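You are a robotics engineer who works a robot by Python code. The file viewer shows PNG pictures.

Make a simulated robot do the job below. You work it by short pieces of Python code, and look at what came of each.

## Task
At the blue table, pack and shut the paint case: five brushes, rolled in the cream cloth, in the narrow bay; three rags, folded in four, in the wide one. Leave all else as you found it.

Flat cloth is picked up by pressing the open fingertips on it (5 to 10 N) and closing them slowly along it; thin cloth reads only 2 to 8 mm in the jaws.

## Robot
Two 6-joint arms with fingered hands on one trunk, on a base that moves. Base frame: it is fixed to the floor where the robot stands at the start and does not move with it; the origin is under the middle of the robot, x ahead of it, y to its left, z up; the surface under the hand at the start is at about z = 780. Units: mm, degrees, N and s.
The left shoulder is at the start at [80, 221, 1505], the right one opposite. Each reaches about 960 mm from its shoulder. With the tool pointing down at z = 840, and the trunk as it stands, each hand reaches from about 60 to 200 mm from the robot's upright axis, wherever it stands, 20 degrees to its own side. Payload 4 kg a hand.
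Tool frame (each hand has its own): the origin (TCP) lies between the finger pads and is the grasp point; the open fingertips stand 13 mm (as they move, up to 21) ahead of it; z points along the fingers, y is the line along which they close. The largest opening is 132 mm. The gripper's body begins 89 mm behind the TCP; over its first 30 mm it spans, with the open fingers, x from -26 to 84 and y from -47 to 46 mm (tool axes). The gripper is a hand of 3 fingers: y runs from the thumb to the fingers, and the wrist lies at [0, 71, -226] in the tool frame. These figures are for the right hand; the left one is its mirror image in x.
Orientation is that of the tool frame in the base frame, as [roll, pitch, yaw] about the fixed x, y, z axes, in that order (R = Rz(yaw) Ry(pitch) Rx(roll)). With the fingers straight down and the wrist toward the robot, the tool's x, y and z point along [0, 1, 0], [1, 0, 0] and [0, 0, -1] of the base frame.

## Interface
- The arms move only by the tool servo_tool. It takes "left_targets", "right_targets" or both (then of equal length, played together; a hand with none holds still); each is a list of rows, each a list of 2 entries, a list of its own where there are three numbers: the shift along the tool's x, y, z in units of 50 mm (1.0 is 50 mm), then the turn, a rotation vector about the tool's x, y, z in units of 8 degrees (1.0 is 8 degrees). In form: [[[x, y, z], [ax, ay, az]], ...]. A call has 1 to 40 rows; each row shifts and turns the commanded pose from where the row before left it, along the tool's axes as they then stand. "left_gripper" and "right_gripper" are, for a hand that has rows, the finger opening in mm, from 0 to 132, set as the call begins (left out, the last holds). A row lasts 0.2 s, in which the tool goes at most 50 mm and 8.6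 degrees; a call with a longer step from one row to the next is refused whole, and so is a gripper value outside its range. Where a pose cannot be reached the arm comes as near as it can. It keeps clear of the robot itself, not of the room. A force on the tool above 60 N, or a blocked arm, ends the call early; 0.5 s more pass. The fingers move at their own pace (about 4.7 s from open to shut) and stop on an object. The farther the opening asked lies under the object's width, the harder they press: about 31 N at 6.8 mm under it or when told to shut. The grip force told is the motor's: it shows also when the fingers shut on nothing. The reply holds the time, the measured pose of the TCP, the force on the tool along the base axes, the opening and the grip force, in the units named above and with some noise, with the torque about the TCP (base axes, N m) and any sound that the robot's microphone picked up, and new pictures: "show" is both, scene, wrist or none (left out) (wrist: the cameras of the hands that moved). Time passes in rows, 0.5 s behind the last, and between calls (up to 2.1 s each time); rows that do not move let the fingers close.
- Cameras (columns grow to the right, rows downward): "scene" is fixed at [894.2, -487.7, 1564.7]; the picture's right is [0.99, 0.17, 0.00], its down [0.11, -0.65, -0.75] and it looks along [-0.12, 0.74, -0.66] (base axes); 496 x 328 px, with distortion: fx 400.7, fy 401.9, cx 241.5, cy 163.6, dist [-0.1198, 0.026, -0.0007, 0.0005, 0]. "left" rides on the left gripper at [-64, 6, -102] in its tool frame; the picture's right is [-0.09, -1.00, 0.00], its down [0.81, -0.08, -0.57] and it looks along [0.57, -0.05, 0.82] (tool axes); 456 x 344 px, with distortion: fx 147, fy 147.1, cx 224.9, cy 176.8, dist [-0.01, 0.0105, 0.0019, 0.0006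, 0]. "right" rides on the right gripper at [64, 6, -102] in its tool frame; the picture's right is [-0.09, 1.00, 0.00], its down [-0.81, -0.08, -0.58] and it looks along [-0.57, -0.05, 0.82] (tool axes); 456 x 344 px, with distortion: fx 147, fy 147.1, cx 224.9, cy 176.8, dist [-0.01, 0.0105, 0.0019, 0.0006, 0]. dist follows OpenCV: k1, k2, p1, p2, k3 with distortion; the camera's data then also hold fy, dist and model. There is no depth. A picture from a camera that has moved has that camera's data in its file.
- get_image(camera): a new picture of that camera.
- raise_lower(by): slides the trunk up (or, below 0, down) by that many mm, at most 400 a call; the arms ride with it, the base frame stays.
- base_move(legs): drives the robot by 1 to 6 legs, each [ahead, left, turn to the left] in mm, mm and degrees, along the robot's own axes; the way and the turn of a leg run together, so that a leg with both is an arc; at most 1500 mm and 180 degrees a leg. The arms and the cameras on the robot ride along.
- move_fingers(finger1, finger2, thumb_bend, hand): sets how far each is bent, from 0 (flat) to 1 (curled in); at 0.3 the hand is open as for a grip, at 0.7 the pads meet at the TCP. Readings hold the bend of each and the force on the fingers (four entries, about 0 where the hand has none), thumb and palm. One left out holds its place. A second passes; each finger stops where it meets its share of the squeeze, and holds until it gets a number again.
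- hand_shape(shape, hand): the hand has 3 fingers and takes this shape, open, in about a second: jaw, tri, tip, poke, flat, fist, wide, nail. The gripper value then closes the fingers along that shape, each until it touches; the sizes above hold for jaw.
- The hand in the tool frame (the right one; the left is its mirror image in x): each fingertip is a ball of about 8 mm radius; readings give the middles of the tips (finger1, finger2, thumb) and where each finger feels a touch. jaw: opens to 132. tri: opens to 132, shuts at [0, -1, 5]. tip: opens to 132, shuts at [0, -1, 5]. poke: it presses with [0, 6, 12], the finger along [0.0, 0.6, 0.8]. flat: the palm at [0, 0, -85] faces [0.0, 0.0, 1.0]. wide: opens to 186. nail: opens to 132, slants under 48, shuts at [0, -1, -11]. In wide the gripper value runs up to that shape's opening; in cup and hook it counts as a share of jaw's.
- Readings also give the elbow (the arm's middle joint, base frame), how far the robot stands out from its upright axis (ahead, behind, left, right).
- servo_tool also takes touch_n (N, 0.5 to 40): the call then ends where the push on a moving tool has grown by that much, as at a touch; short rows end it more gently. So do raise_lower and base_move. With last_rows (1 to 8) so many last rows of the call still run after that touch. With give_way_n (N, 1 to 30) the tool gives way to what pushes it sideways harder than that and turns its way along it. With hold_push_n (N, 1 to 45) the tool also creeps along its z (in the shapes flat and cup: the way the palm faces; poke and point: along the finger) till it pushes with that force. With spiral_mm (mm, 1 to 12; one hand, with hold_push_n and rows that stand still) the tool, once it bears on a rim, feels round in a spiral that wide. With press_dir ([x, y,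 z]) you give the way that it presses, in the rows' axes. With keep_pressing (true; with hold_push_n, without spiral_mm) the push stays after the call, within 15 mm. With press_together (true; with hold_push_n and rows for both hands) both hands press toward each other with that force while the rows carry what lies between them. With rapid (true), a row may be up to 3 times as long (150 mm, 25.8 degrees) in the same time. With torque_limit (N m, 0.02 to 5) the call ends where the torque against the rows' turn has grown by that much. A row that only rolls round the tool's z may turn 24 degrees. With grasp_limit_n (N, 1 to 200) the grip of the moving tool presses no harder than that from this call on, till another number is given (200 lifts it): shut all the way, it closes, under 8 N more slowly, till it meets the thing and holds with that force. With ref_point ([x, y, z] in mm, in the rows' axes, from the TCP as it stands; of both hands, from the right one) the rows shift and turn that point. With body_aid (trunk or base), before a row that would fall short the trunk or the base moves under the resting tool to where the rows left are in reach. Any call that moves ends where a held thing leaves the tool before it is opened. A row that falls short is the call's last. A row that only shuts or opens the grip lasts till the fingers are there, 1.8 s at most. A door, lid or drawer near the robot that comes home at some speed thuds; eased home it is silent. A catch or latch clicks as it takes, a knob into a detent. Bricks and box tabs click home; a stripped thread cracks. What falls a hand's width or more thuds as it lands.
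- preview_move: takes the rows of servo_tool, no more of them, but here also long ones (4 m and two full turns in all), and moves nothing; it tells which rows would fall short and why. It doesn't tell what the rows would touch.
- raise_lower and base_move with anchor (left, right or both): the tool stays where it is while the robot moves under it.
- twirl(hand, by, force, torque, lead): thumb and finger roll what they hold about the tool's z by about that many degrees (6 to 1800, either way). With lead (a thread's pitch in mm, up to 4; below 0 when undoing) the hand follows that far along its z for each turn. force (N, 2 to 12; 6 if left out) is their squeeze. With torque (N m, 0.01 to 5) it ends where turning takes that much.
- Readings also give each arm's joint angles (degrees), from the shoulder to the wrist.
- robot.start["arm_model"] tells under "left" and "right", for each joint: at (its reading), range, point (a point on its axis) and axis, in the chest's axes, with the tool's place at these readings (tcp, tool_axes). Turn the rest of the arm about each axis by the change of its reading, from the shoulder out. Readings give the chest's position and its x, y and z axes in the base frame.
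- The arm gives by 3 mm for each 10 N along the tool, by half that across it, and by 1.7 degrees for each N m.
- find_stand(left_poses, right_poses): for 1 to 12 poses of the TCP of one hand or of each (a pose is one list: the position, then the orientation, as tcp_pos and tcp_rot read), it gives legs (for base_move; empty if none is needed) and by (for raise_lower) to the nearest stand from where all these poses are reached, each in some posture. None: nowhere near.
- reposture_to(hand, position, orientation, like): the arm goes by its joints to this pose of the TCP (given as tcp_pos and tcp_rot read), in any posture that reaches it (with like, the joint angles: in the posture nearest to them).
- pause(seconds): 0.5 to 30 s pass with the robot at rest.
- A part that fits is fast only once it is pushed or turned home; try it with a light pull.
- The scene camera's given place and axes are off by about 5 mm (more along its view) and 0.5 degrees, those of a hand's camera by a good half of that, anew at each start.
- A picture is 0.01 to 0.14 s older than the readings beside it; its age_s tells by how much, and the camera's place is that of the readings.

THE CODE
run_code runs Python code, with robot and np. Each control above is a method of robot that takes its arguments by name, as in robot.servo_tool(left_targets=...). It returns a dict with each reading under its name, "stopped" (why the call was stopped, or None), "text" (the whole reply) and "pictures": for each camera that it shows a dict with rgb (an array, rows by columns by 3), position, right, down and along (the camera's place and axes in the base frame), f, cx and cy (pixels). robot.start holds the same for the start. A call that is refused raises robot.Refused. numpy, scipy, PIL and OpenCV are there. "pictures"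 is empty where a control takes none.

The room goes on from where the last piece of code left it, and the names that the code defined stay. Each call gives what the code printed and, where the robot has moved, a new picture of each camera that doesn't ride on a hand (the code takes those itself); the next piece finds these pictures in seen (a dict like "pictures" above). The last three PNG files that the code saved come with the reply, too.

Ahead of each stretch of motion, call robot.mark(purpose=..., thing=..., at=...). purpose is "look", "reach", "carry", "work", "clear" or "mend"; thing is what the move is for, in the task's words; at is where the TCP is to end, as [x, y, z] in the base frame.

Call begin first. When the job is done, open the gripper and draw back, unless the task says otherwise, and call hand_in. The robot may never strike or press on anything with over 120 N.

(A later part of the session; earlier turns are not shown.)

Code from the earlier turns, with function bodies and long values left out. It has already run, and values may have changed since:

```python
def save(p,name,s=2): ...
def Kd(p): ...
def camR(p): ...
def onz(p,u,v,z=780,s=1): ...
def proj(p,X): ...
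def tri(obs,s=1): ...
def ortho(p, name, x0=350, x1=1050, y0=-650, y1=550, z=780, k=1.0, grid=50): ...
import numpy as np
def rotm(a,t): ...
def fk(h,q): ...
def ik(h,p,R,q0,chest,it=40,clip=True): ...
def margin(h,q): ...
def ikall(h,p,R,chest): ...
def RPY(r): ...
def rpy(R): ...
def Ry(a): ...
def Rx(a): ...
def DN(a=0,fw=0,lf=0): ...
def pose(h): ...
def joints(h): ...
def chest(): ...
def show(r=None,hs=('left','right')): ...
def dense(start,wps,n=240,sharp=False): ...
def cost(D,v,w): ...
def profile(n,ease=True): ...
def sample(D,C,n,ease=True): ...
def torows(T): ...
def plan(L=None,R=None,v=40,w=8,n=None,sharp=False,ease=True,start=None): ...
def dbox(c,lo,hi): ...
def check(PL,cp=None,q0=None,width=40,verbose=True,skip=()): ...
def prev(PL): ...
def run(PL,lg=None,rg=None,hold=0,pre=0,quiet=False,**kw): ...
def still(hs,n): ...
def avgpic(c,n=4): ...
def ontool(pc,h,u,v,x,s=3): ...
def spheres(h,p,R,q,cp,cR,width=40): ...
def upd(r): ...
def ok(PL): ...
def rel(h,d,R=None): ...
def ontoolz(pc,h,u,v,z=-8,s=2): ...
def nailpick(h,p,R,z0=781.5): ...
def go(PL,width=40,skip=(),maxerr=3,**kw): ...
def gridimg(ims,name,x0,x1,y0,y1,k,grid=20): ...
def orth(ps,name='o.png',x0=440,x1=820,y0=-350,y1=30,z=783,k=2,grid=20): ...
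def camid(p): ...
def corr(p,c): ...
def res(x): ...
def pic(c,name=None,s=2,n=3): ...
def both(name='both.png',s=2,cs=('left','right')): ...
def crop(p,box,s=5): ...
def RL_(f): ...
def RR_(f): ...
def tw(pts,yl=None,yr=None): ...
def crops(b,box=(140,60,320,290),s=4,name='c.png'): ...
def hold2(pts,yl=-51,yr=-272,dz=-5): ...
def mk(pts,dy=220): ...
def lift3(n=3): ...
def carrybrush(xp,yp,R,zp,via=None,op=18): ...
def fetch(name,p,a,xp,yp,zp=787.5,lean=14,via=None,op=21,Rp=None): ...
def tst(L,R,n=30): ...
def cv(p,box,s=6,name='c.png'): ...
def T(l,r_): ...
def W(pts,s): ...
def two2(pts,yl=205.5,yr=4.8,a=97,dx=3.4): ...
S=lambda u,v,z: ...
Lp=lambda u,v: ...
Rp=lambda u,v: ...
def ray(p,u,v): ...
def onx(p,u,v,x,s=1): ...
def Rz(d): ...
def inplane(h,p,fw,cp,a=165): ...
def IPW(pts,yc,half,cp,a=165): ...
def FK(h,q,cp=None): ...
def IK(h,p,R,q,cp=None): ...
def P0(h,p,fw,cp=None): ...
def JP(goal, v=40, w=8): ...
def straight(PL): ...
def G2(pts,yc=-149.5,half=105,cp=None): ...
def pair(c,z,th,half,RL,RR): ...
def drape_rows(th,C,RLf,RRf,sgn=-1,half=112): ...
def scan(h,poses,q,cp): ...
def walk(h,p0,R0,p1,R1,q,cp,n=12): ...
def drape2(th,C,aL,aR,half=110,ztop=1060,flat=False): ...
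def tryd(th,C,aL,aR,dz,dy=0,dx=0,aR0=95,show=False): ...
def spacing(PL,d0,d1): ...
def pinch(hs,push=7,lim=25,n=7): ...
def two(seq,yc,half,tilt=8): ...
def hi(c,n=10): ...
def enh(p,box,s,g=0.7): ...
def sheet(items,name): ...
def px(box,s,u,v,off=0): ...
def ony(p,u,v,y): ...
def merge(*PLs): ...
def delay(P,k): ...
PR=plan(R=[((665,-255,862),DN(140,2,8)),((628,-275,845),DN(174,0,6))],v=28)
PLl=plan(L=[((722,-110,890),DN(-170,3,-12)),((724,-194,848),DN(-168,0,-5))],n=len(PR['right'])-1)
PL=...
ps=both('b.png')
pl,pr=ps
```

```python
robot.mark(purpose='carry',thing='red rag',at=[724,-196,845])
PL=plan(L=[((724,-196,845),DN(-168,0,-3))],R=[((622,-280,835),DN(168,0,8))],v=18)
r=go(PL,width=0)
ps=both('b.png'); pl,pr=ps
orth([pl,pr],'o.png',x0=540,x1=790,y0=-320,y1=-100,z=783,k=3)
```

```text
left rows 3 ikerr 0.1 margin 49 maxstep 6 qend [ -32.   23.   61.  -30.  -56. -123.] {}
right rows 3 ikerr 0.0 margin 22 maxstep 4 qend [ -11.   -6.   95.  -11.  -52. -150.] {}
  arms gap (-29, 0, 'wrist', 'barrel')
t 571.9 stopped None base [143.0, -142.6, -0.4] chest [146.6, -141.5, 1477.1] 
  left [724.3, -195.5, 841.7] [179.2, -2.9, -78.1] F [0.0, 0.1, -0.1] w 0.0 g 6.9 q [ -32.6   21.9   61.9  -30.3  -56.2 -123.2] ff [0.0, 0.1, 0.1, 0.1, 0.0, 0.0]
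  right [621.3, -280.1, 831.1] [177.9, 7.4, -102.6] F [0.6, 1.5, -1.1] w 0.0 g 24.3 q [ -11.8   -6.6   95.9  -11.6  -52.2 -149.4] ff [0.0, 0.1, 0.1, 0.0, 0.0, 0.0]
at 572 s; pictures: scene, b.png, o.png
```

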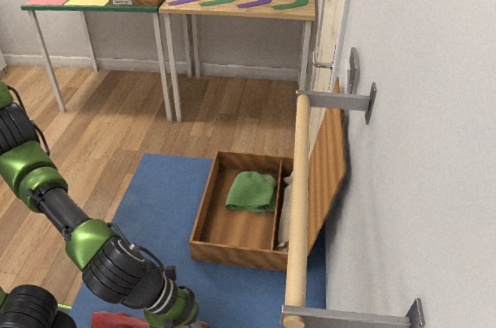

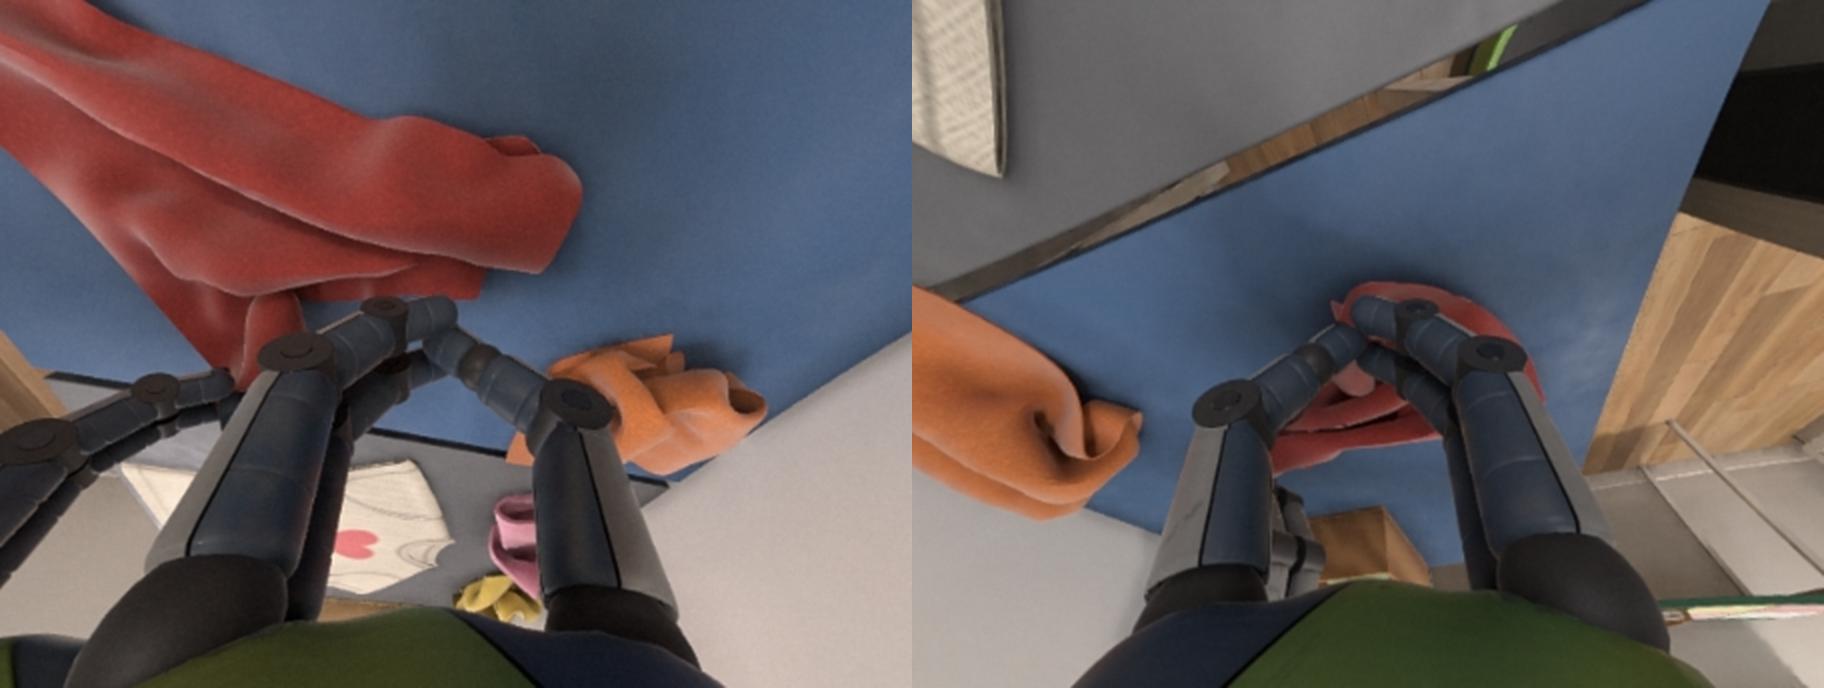

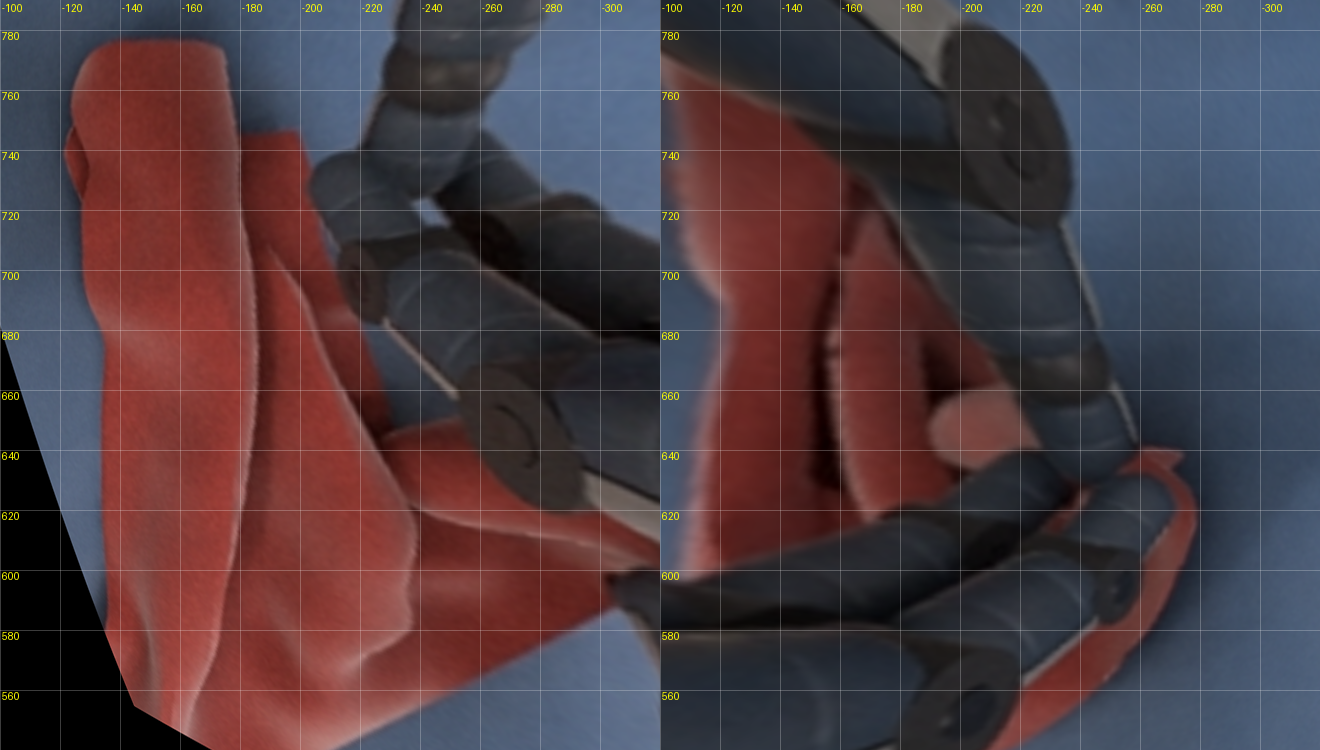

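```python
print(onz(pl,478,299,782,2),onz(pl,302,302,782,2))
robot.mark(purpose='mend',thing='red rag corner',at=[722,-194,796])
PL=plan(L=[((723,-197,822),DN(-152,0,-1)),((722,-194,806),DN(-152,0,0))],v=12)
r=go(PL,width=24,lg=24,quiet=True,hold=1)
PL=plan(L=[((722,-194,792),DN(-152,0,0))],v=8)
r=run(PL,touch_n=3)
pl=pic('left','b.png',2)
```

```text
[ 747.5 -199.3  782. ] [ 648.2 -232.8  782. ]
left rows 5 ikerr 0.1 margin 41 maxstep 9 qend [-35.  30.  43. -42. -59. -99.] {}
  arms gap (-24, 5, 'wrist', 'barrel')
t 574.7 stopped stopped in row 2 (left hand): the force on the tool changed by as much as was asked; the commanded pose now lies on the row's line, as far along as the tool got base [143.0, -142.6, -0.4] chest [146.6, -141.7, 1477.0] 
  left [722.7, -194.1, 795.7] [179.9, 0.0, -62.2] F [-0.3, -0.5, 2.7] w 23.5 g 0.0 q [-35.   30.1  40.6 -42.5 -58.1 -97.7] ff [0.1, 0.0, 0.0, 0.0, 0.1, 0.1]
at 575 s; pictures: scene, b.png
```

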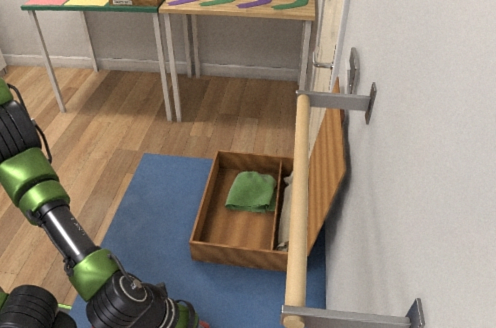

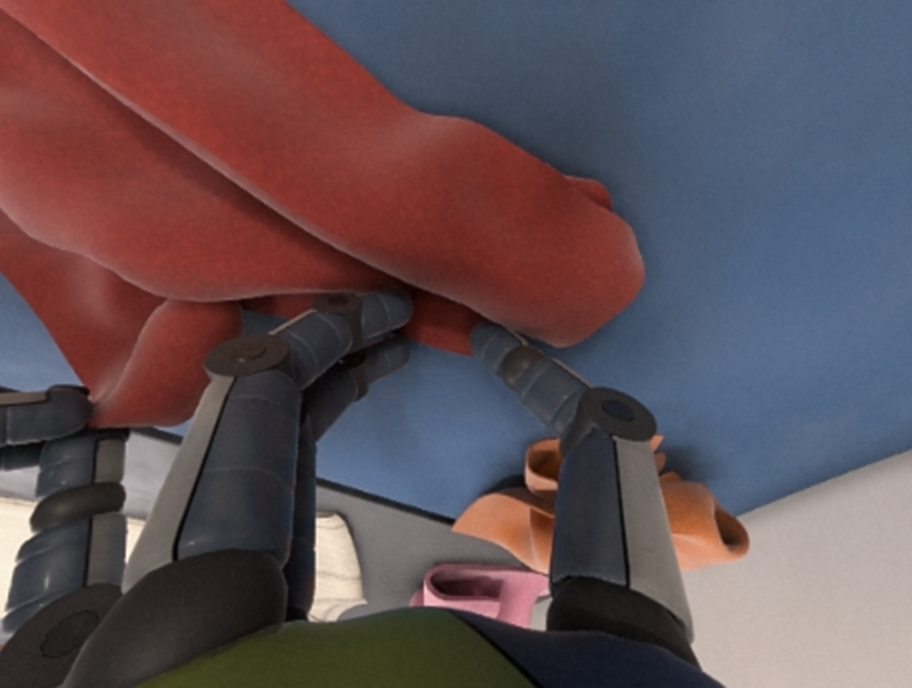

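```python
robot.mark(purpose='work',thing='red rag corner',at=[722,-194,795])
r=pinch(['left'],push=7.5,n=6)
pl=pic('left','b.png',2)
sheet([(pl,(150,90,290,220),6,0.6)],'c.png')
```

```text
left [722.7, -194.6, 795.1] F [-0.41, 0.32, 6.43] w 0.0 25.5 [[-11.8, 6.0, 5.0], [11.7, -1.5, 5.5], [0.1, -3.1, 3.3]] [0.0, 0.0, 0.0, 0.0, 0.0, 0.1]
at 579 s; pictures: scene, b.png, c.png
```

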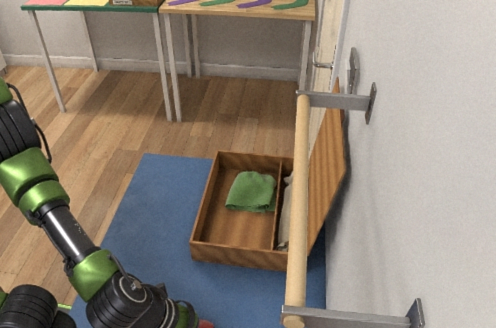

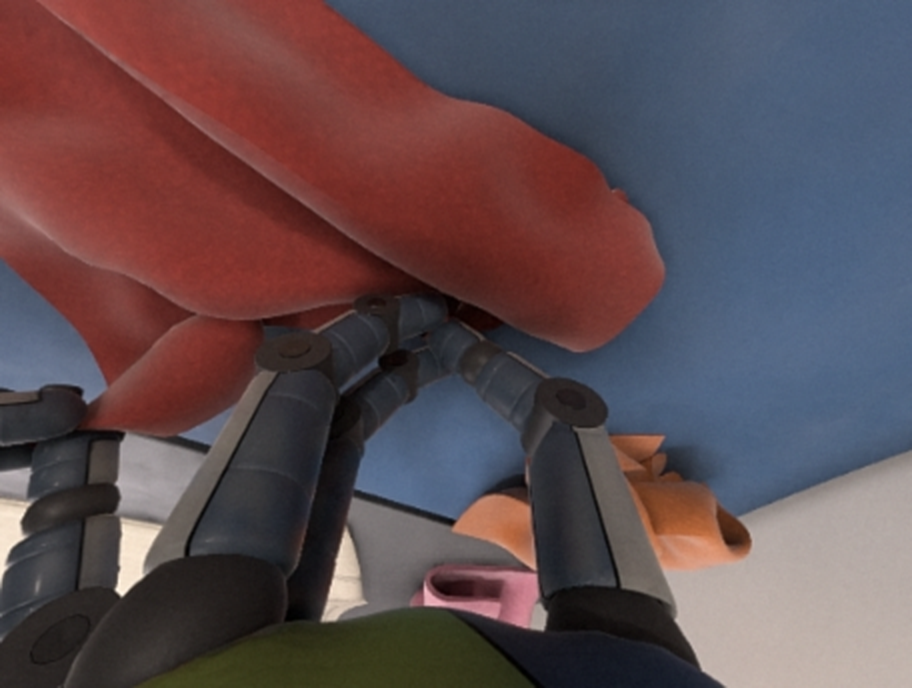

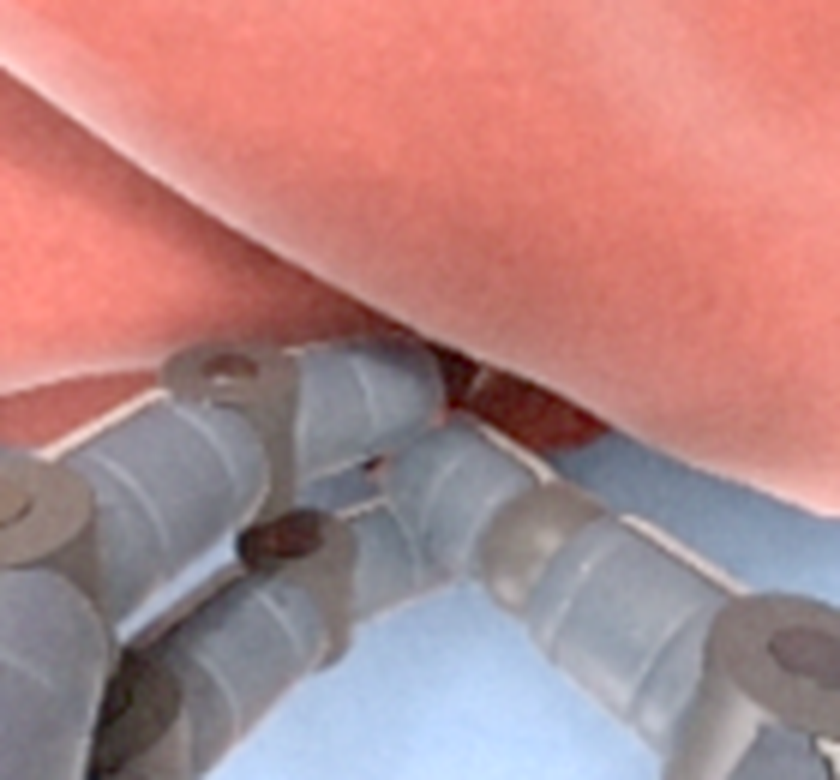

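```python
robot.mark(purpose='carry',thing='red rag',at=[725,-185,880])
PL=plan(L=[((724,-193,830),DN(-152,0,-2)),((728,-180,885),DN(-154,3,-6))],R=[((612,-285,855),DN(165,2,9)),((600,-285,885),DN(160,4,12))],v=20)
r=go(PL,width=0)
ps=both('b.png'); pl,pr=ps
```

```text
left rows 6 ikerr 0.2 margin 39 maxstep 8 qend [ -31.   20.   71.  -33.  -66. -113.] {}
right rows 6 ikerr 0.2 margin 23 maxstep 3 qend [ -11.  -12.  109.  -13.  -57. -141.] {}
  arms gap (-24, 0, 'wrist', 'palm')
t 580.6 stopped None base [143.0, -142.6, -0.4] chest [145.6, -141.3, 1477.1] 
  left [726.7, -179.1, 881.9] [179.8, -6.4, -63.4] F [-0.1, 0.3, 0.5] w 0.0 g 25.3 q [ -31.8   19.5   72.1  -33.   -67.2 -112.6] ff [0.0, 0.0, 0.0, 0.1, 0.1, 0.0]
  right [600.0, -285.0, 885.4] [179.4, 12.3, -110.5] F [-0.2, 0.9, -0.1] w 0.0 g 24.5 q [ -11.   -12.4  109.5  -12.8  -57.9 -141.4] ff [0.0, 0.0, 0.1, 0.0, 0.0, 0.2]
at 581 s; pictures: scene, b.png
```

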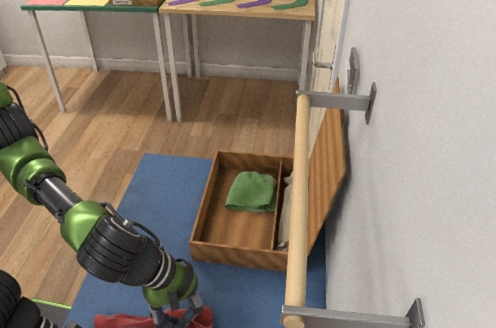

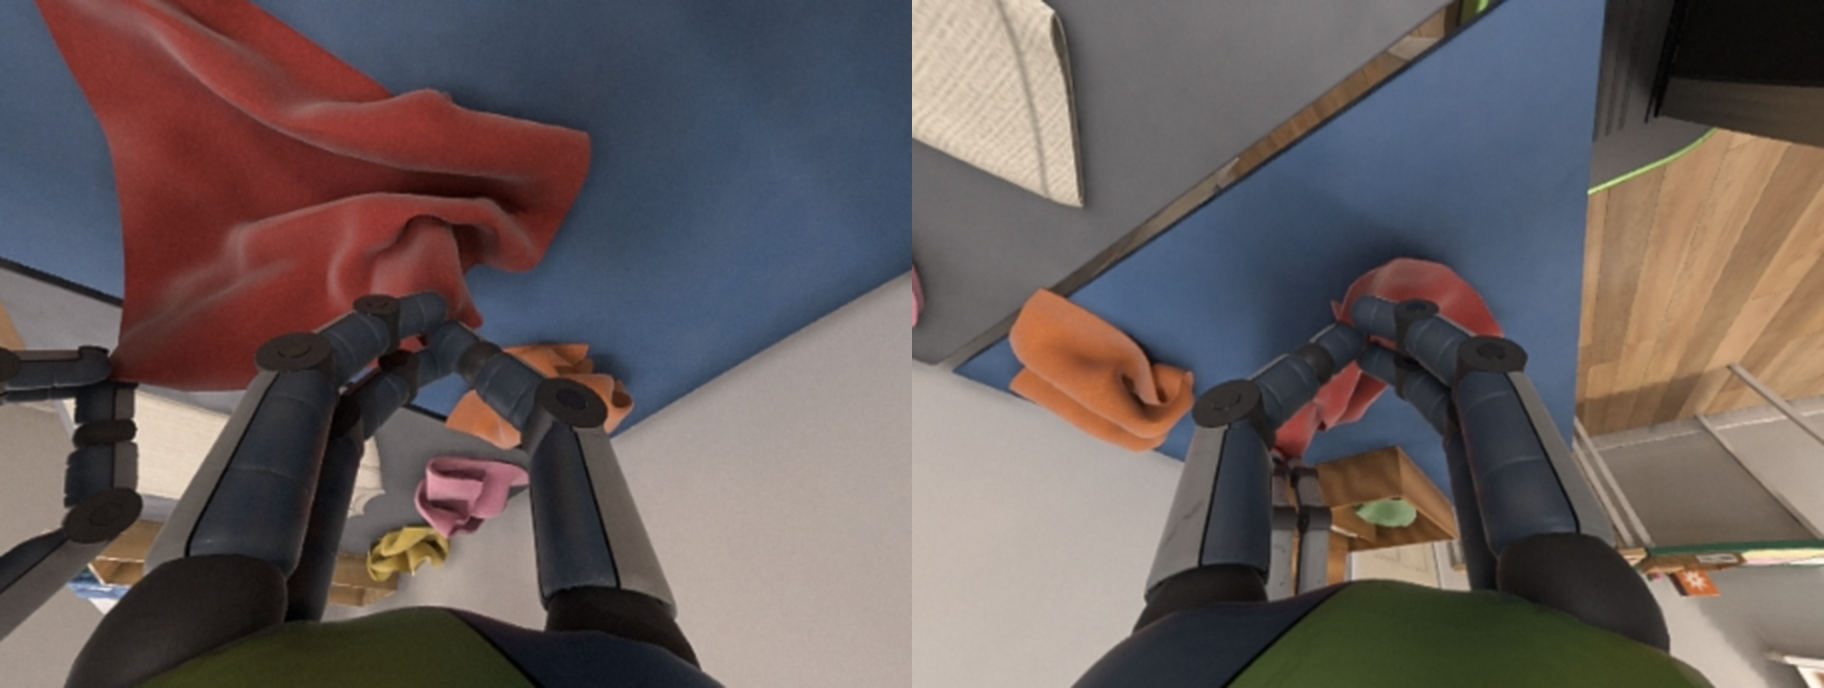

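```python
def drape3(C,half,aL=-160,aR=110,th=18):
    t=np.radians(th); d=np.array([np.cos(t),np.sin(t),0]); u=np.array([-np.sin(t),np.cos(t),0]); E=np.array([C[0],C[1],0])-u*62
    seq=[(-15,1062,1),(-15,1025,.9),(15,985,.75),(65,945,.55),(112,908,.45),(135,892,.4),(110,887,.4),(70,865,.3)]
    L=[(E+u*s+d*half+[0,0,z],DN(aL,4+8*k,-6)) for s,z,k in seq]; R=[(E+u*s-d*half+[0,0,z],DN(aR,8+22*k,16+12*k)) for s,z,k in seq]
    return L,R
WL,WR=drape3((640,-165),102)
st={'left':WL[0],'right':WR[0]}
PL=plan(L=[WL[0]],R=[WR[0]],v=30)
check(PL,width=0); 
qL,e=IK('left',*WL[0],joints('left')); qR,e=walk('right',*pose('right'),*WR[0],joints('right'),chest()[0])
check(plan(L=WL[1:],R=WR[1:],start=st,v=22),q0={'left':qL,'right':qR},width=0)
robot.mark(purpose='carry',thing='red rag',at=WL[0][0].round().tolist())
r=go(PL,width=0)
ps=both('b.png'); pl,pr=ps
```

```text
left rows 10 ikerr 0.3 margin 36 maxstep 3 qend [ -34.   25.   91.  -34.  -79. -126.] {}
right rows 10 ikerr 0.2 margin 7 maxstep 8 qend [-17. -19. 140. -25. -90. -80.] {}
  arms gap (32, 0, 'wrist', 'wrist')
left rows 16 ikerr 0.1 margin 37 maxstep 4 qend [ -26.   14.   76.  -31.  -56. -121.] {}
right rows 16 ikerr 0.1 margin 8 maxstep 4 qend [-35. -14. 107. -31. -85. -66.] {}
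  arms gap (19, 12, 'forearm', 'wrist')
left rows 10 ikerr 0.3 margin 36 maxstep 3 qend [ -34.   25.   91.  -34.  -79. -126.] {}
right rows 10 ikerr 0.2 margin 7 maxstep 8 qend [-17. -19. 140. -25. -90. -80.] {}
  arms gap (32, 0, 'wrist', 'wrist')
t 583.3 stopped None base [143.0, -142.6, -0.4] chest [145.7, -141.6, 1477.1] 
  left [758.6, -207.5, 1062.9] [-171.0, -10.0, -70.0] F [-6.5, -2.5, 0.4] w 0.0 g 25.0 q [ -34.1   24.2   92.9  -33.9  -79.5 -126.4] ff [0.0, 0.0, 0.1, 0.0, 0.0, 0.0]
  right [568.4, -270.1, 1061.6] [158.9, 35.6, -174.4] F [8.3, 2.9, -1.8] w 0.0 g 25.1 q [-17.4 -20.4 141.  -25.4 -89.  -79.2] ff [0.0, 0.0, 0.0, 0.0, 0.0, 0.0]
at 583 s; pictures: scene, b.png
```

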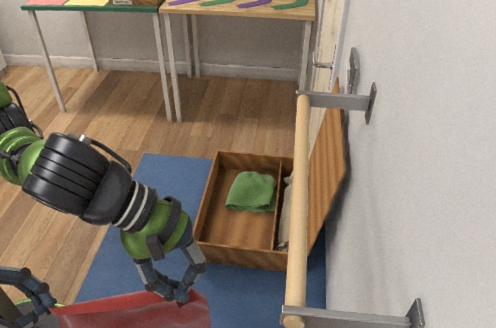

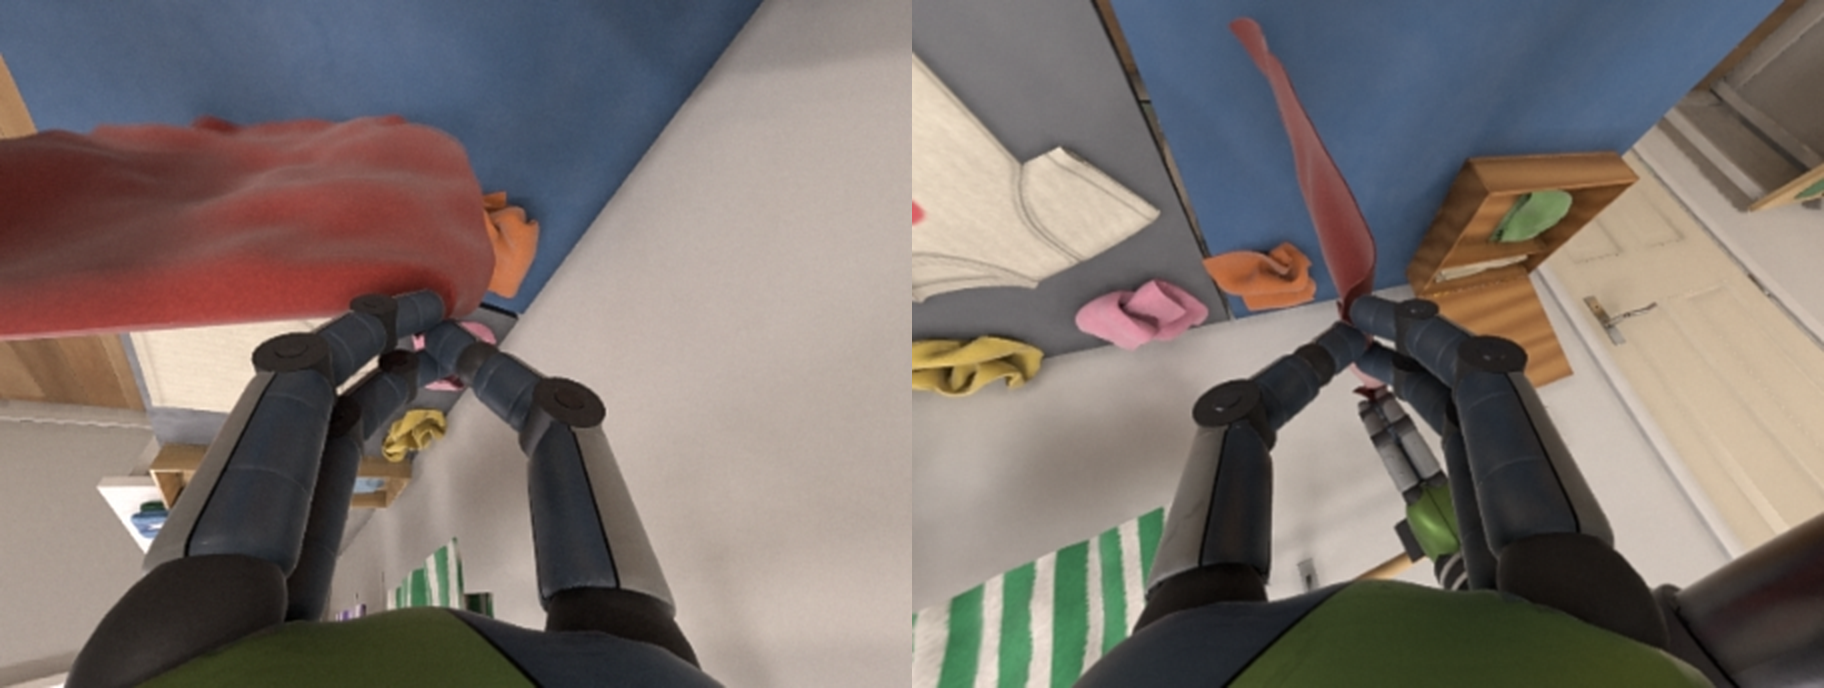

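```python
pl=hi('left'); pr=hi('right'); s=hi('scene')
sheet([(pl,(0,45,260,180),6,0.55)],'c.png')
sheet([(pr,(145,0,250,210),5,0.55),(s,(20,270,220,328),5,0.6)],'c2.png')
print(tri([(pl,207,118),(pr,1240-912,20)],2))
def onplane(p,u,v,P,n,s=1):
    if s!=1: u=(u+.5)/s-.5; v=(v+.5)/s-.5
    r_=ray(p,u,v); o=np.array(p['position']); return o+r_*((np.array(P)-o)@n)/(r_@n)
nrm=np.array([-.31,.95,0])
for u,v in [(207,118),(400,118),(455,135),(490,250),(100,127),(300,120)]: print(u,v,onplane(pl,u,v,pose('left')[0],nrm,2).round())
```

```text
(array([ 582. , -257.7,  771.9]), [3.9, 3.9])
207 118 [ 559. -273.  713.]
400 118 [ 759. -207.  465.]
455 135 [ 843. -180.  551.]
490 250 [ 801. -194.  974.]
100 127 [ 526. -283.  814.]
300 120 [ 632. -249.  636.]
at 586 s; pictures: c.png, c2.png
```

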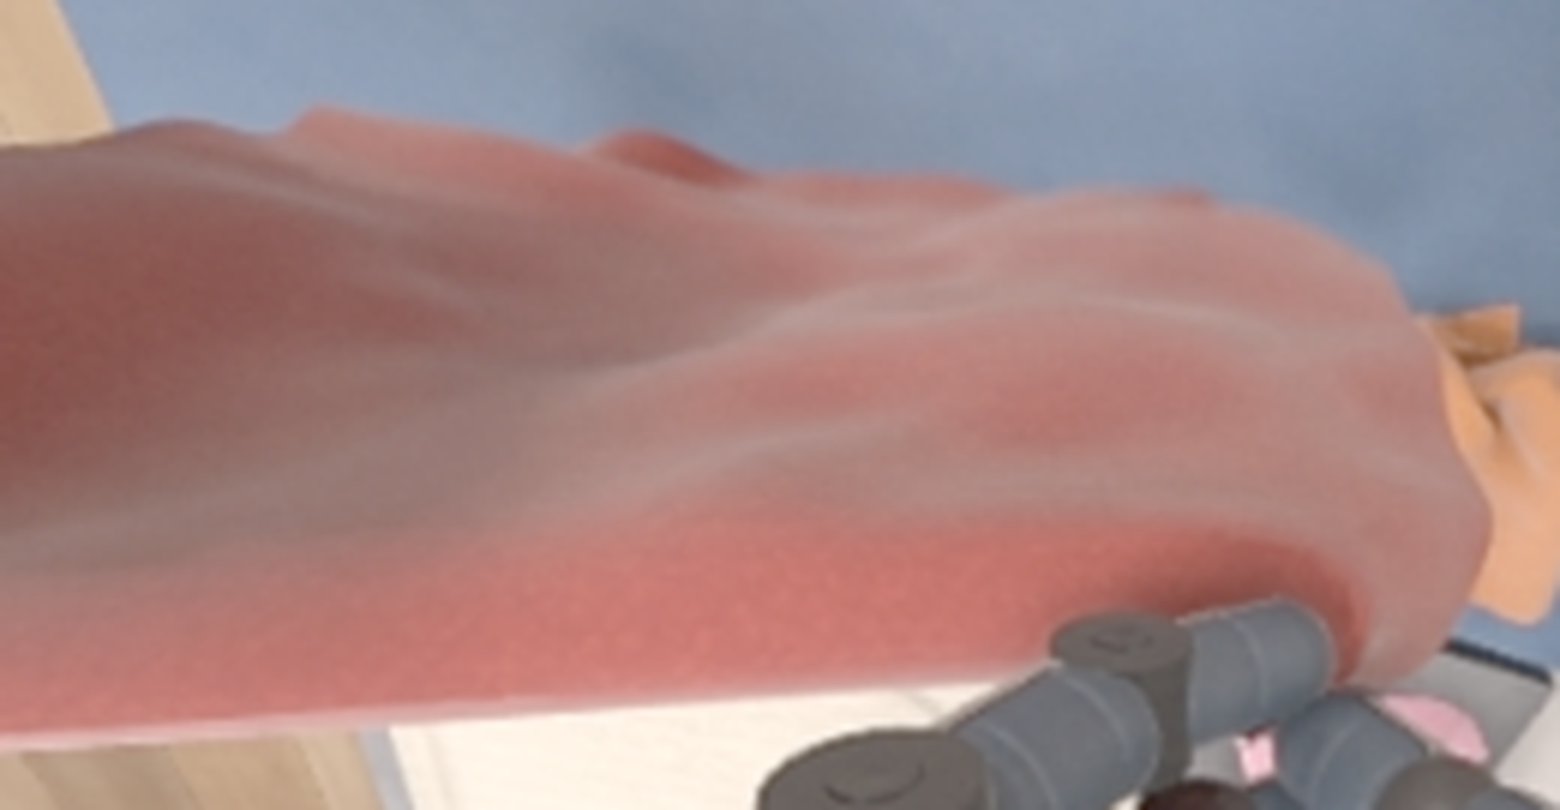

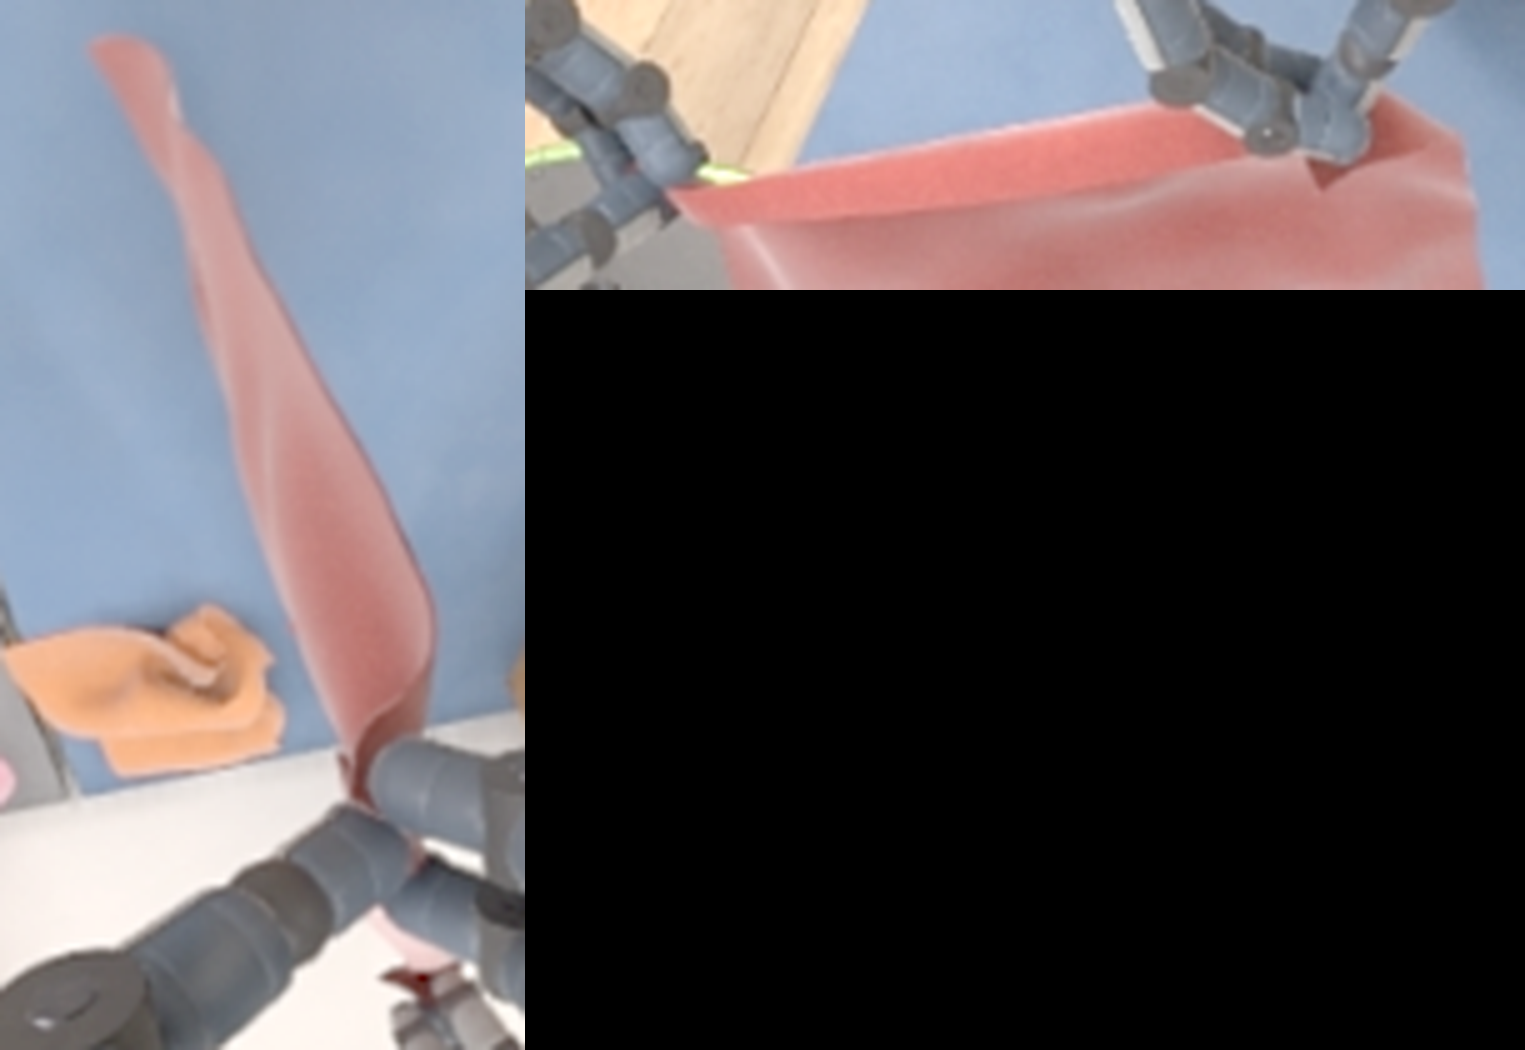

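```python
WL,WR=drape3((640,-165),97)
robot.mark(purpose='work',thing='red rag (first fold)',at=WL[-1][0].round().tolist())
PL=plan(L=WL[1:],R=WR[1:],v=22)
r=go(PL,width=0)
ps=both('b.png'); pl,pr=ps; s=pic('scene')
orth([pl,pr,s],'o.png',x0=480,x1=840,y0=-310,y1=-20,k=2)
```

```text
left rows 17 ikerr 0.3 margin 37 maxstep 4 qend [ -26.   13.   76.  -31.  -57. -121.] {}
right rows 17 ikerr 0.3 margin 8 maxstep 4 qend [-34. -13. 107. -31. -85. -66.] {}
  arms gap (13, 13, 'forearm', 'wrist')
t 589.9 stopped None base [143.0, -142.6, -0.4] chest [145.7, -141.1, 1477.1] 
  left [733.1, -125.8, 865.1] [-175.5, -7.5, -70.1] F [-3.0, -1.0, 0.8] w 0.0 g 25.2 q [ -26.5   13.1   77.1  -32.3  -56.7 -120.4] ff [0.0, 0.0, 0.0, 0.0, 0.0, 0.0]
  right [543.3, -187.2, 866.1] [165.5, 19.7, -165.3] F [3.7, 2.7, -0.8] w 0.0 g 24.9 q [-35.1 -13.8 107.6 -30.8 -85.4 -65.2] ff [0.1, 0.1, 0.0, 0.0, 0.0, 0.0]
at 590 s; pictures: scene, b.png, o.png
```

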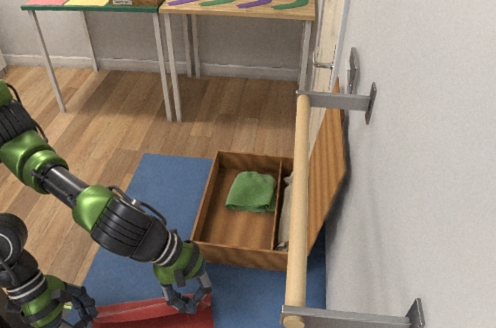

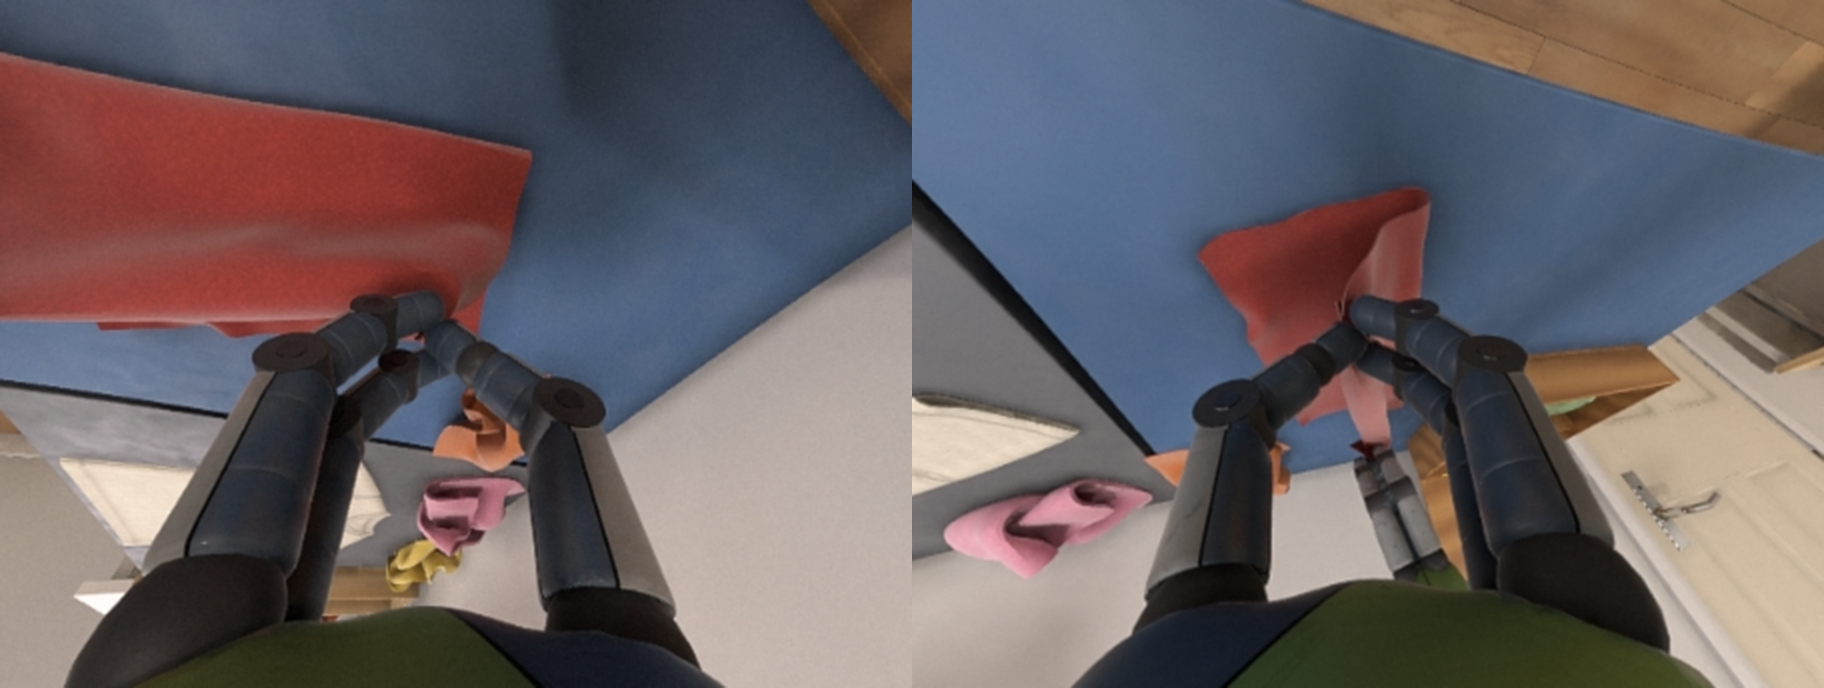

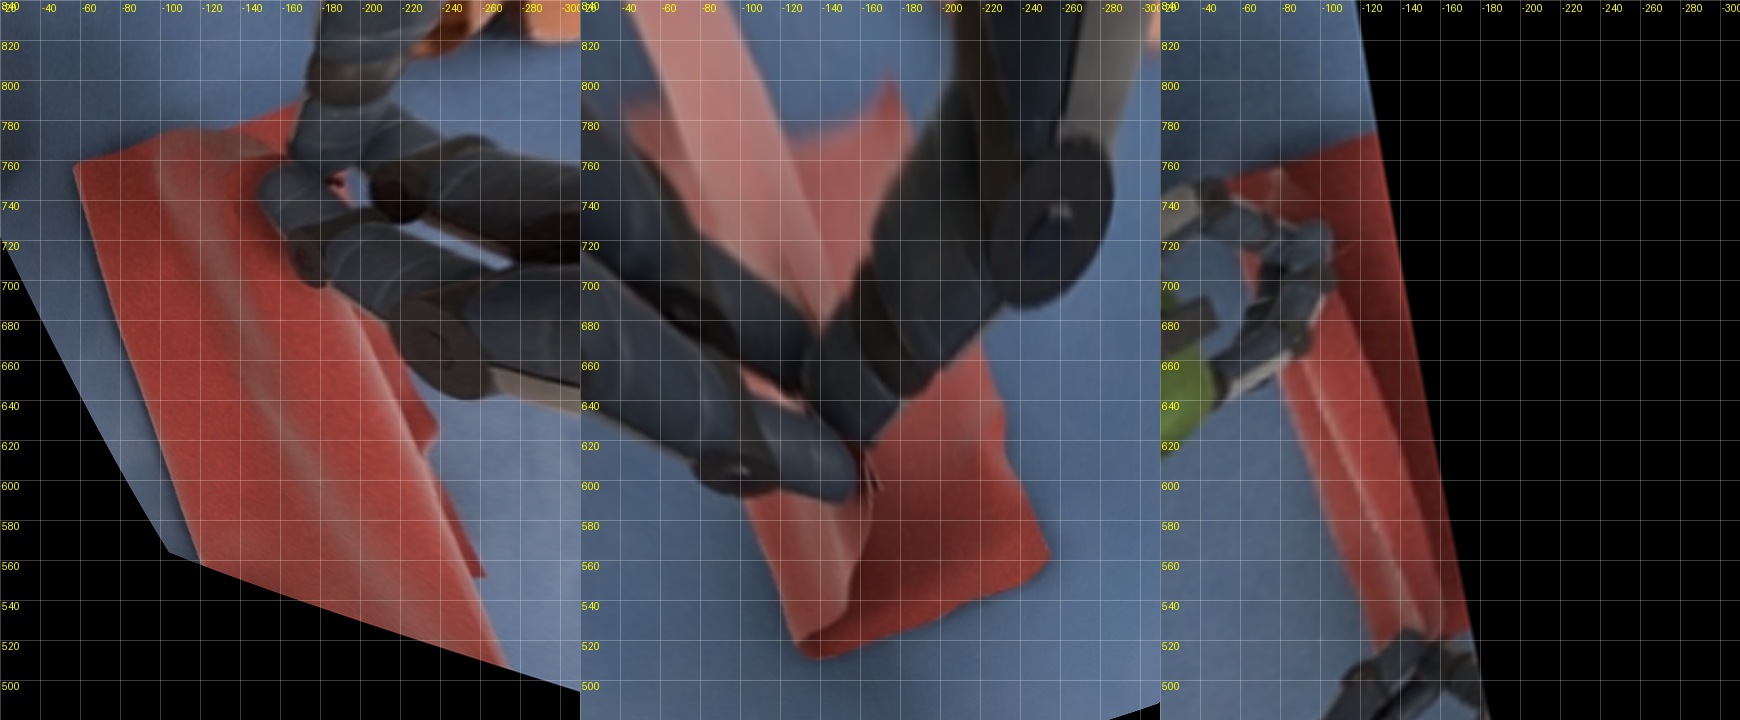

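```python
robot.mark(purpose='work',thing='red rag (first fold)',at=[743,-181,805])
PL=plan(L=[((737,-164,835),DN(-160,4,-5)),((743,-182,805),DN(-160,2,-3))],R=[((553,-227,836),DN(110,11,16)),((559,-245,806),DN(110,8,13))],v=16)
r=go(PL,width=0)
ps=both('b.png'); pl,pr=ps; s=pic('scene')
orth([pl,pr,s],'o.png',x0=480,x1=840,y0=-310,y1=-20,k=2)
```

```text
left rows 7 ikerr 0.1 margin 44 maxstep 7 qend [ -31.   28.   46.  -39.  -50. -108.] {}
right rows 7 ikerr 0.1 margin 30 maxstep 3 qend [-25.  -9.  95. -32. -79. -75.] {}
  arms gap (15, 6, 'forearm', 'wrist')
t 591.8 stopped None base [143.0, -142.6, -0.4] chest [146.1, -141.4, 1477.1] 
  left [742.9, -181.9, 804.5] [-179.3, -4.0, -70.1] F [-0.3, 0.3, 1.2] w 0.0 g 25.3 q [ -31.3   26.2   48.4  -38.2  -50.7 -108.5] ff [0.0, 0.0, 0.0, 0.0, 0.1, 0.0]
  right [558.2, -246.3, 805.0] [170.3, 11.6, -161.9] F [1.1, 0.9, -1.1] w 0.0 g 25.0 q [-25.5 -10.2  95.4 -32.2 -79.6 -75.4] ff [0.0, 0.1, 0.0, 0.1, 0.0, 0.0]
at 592 s; pictures: scene, b.png, o.png
```

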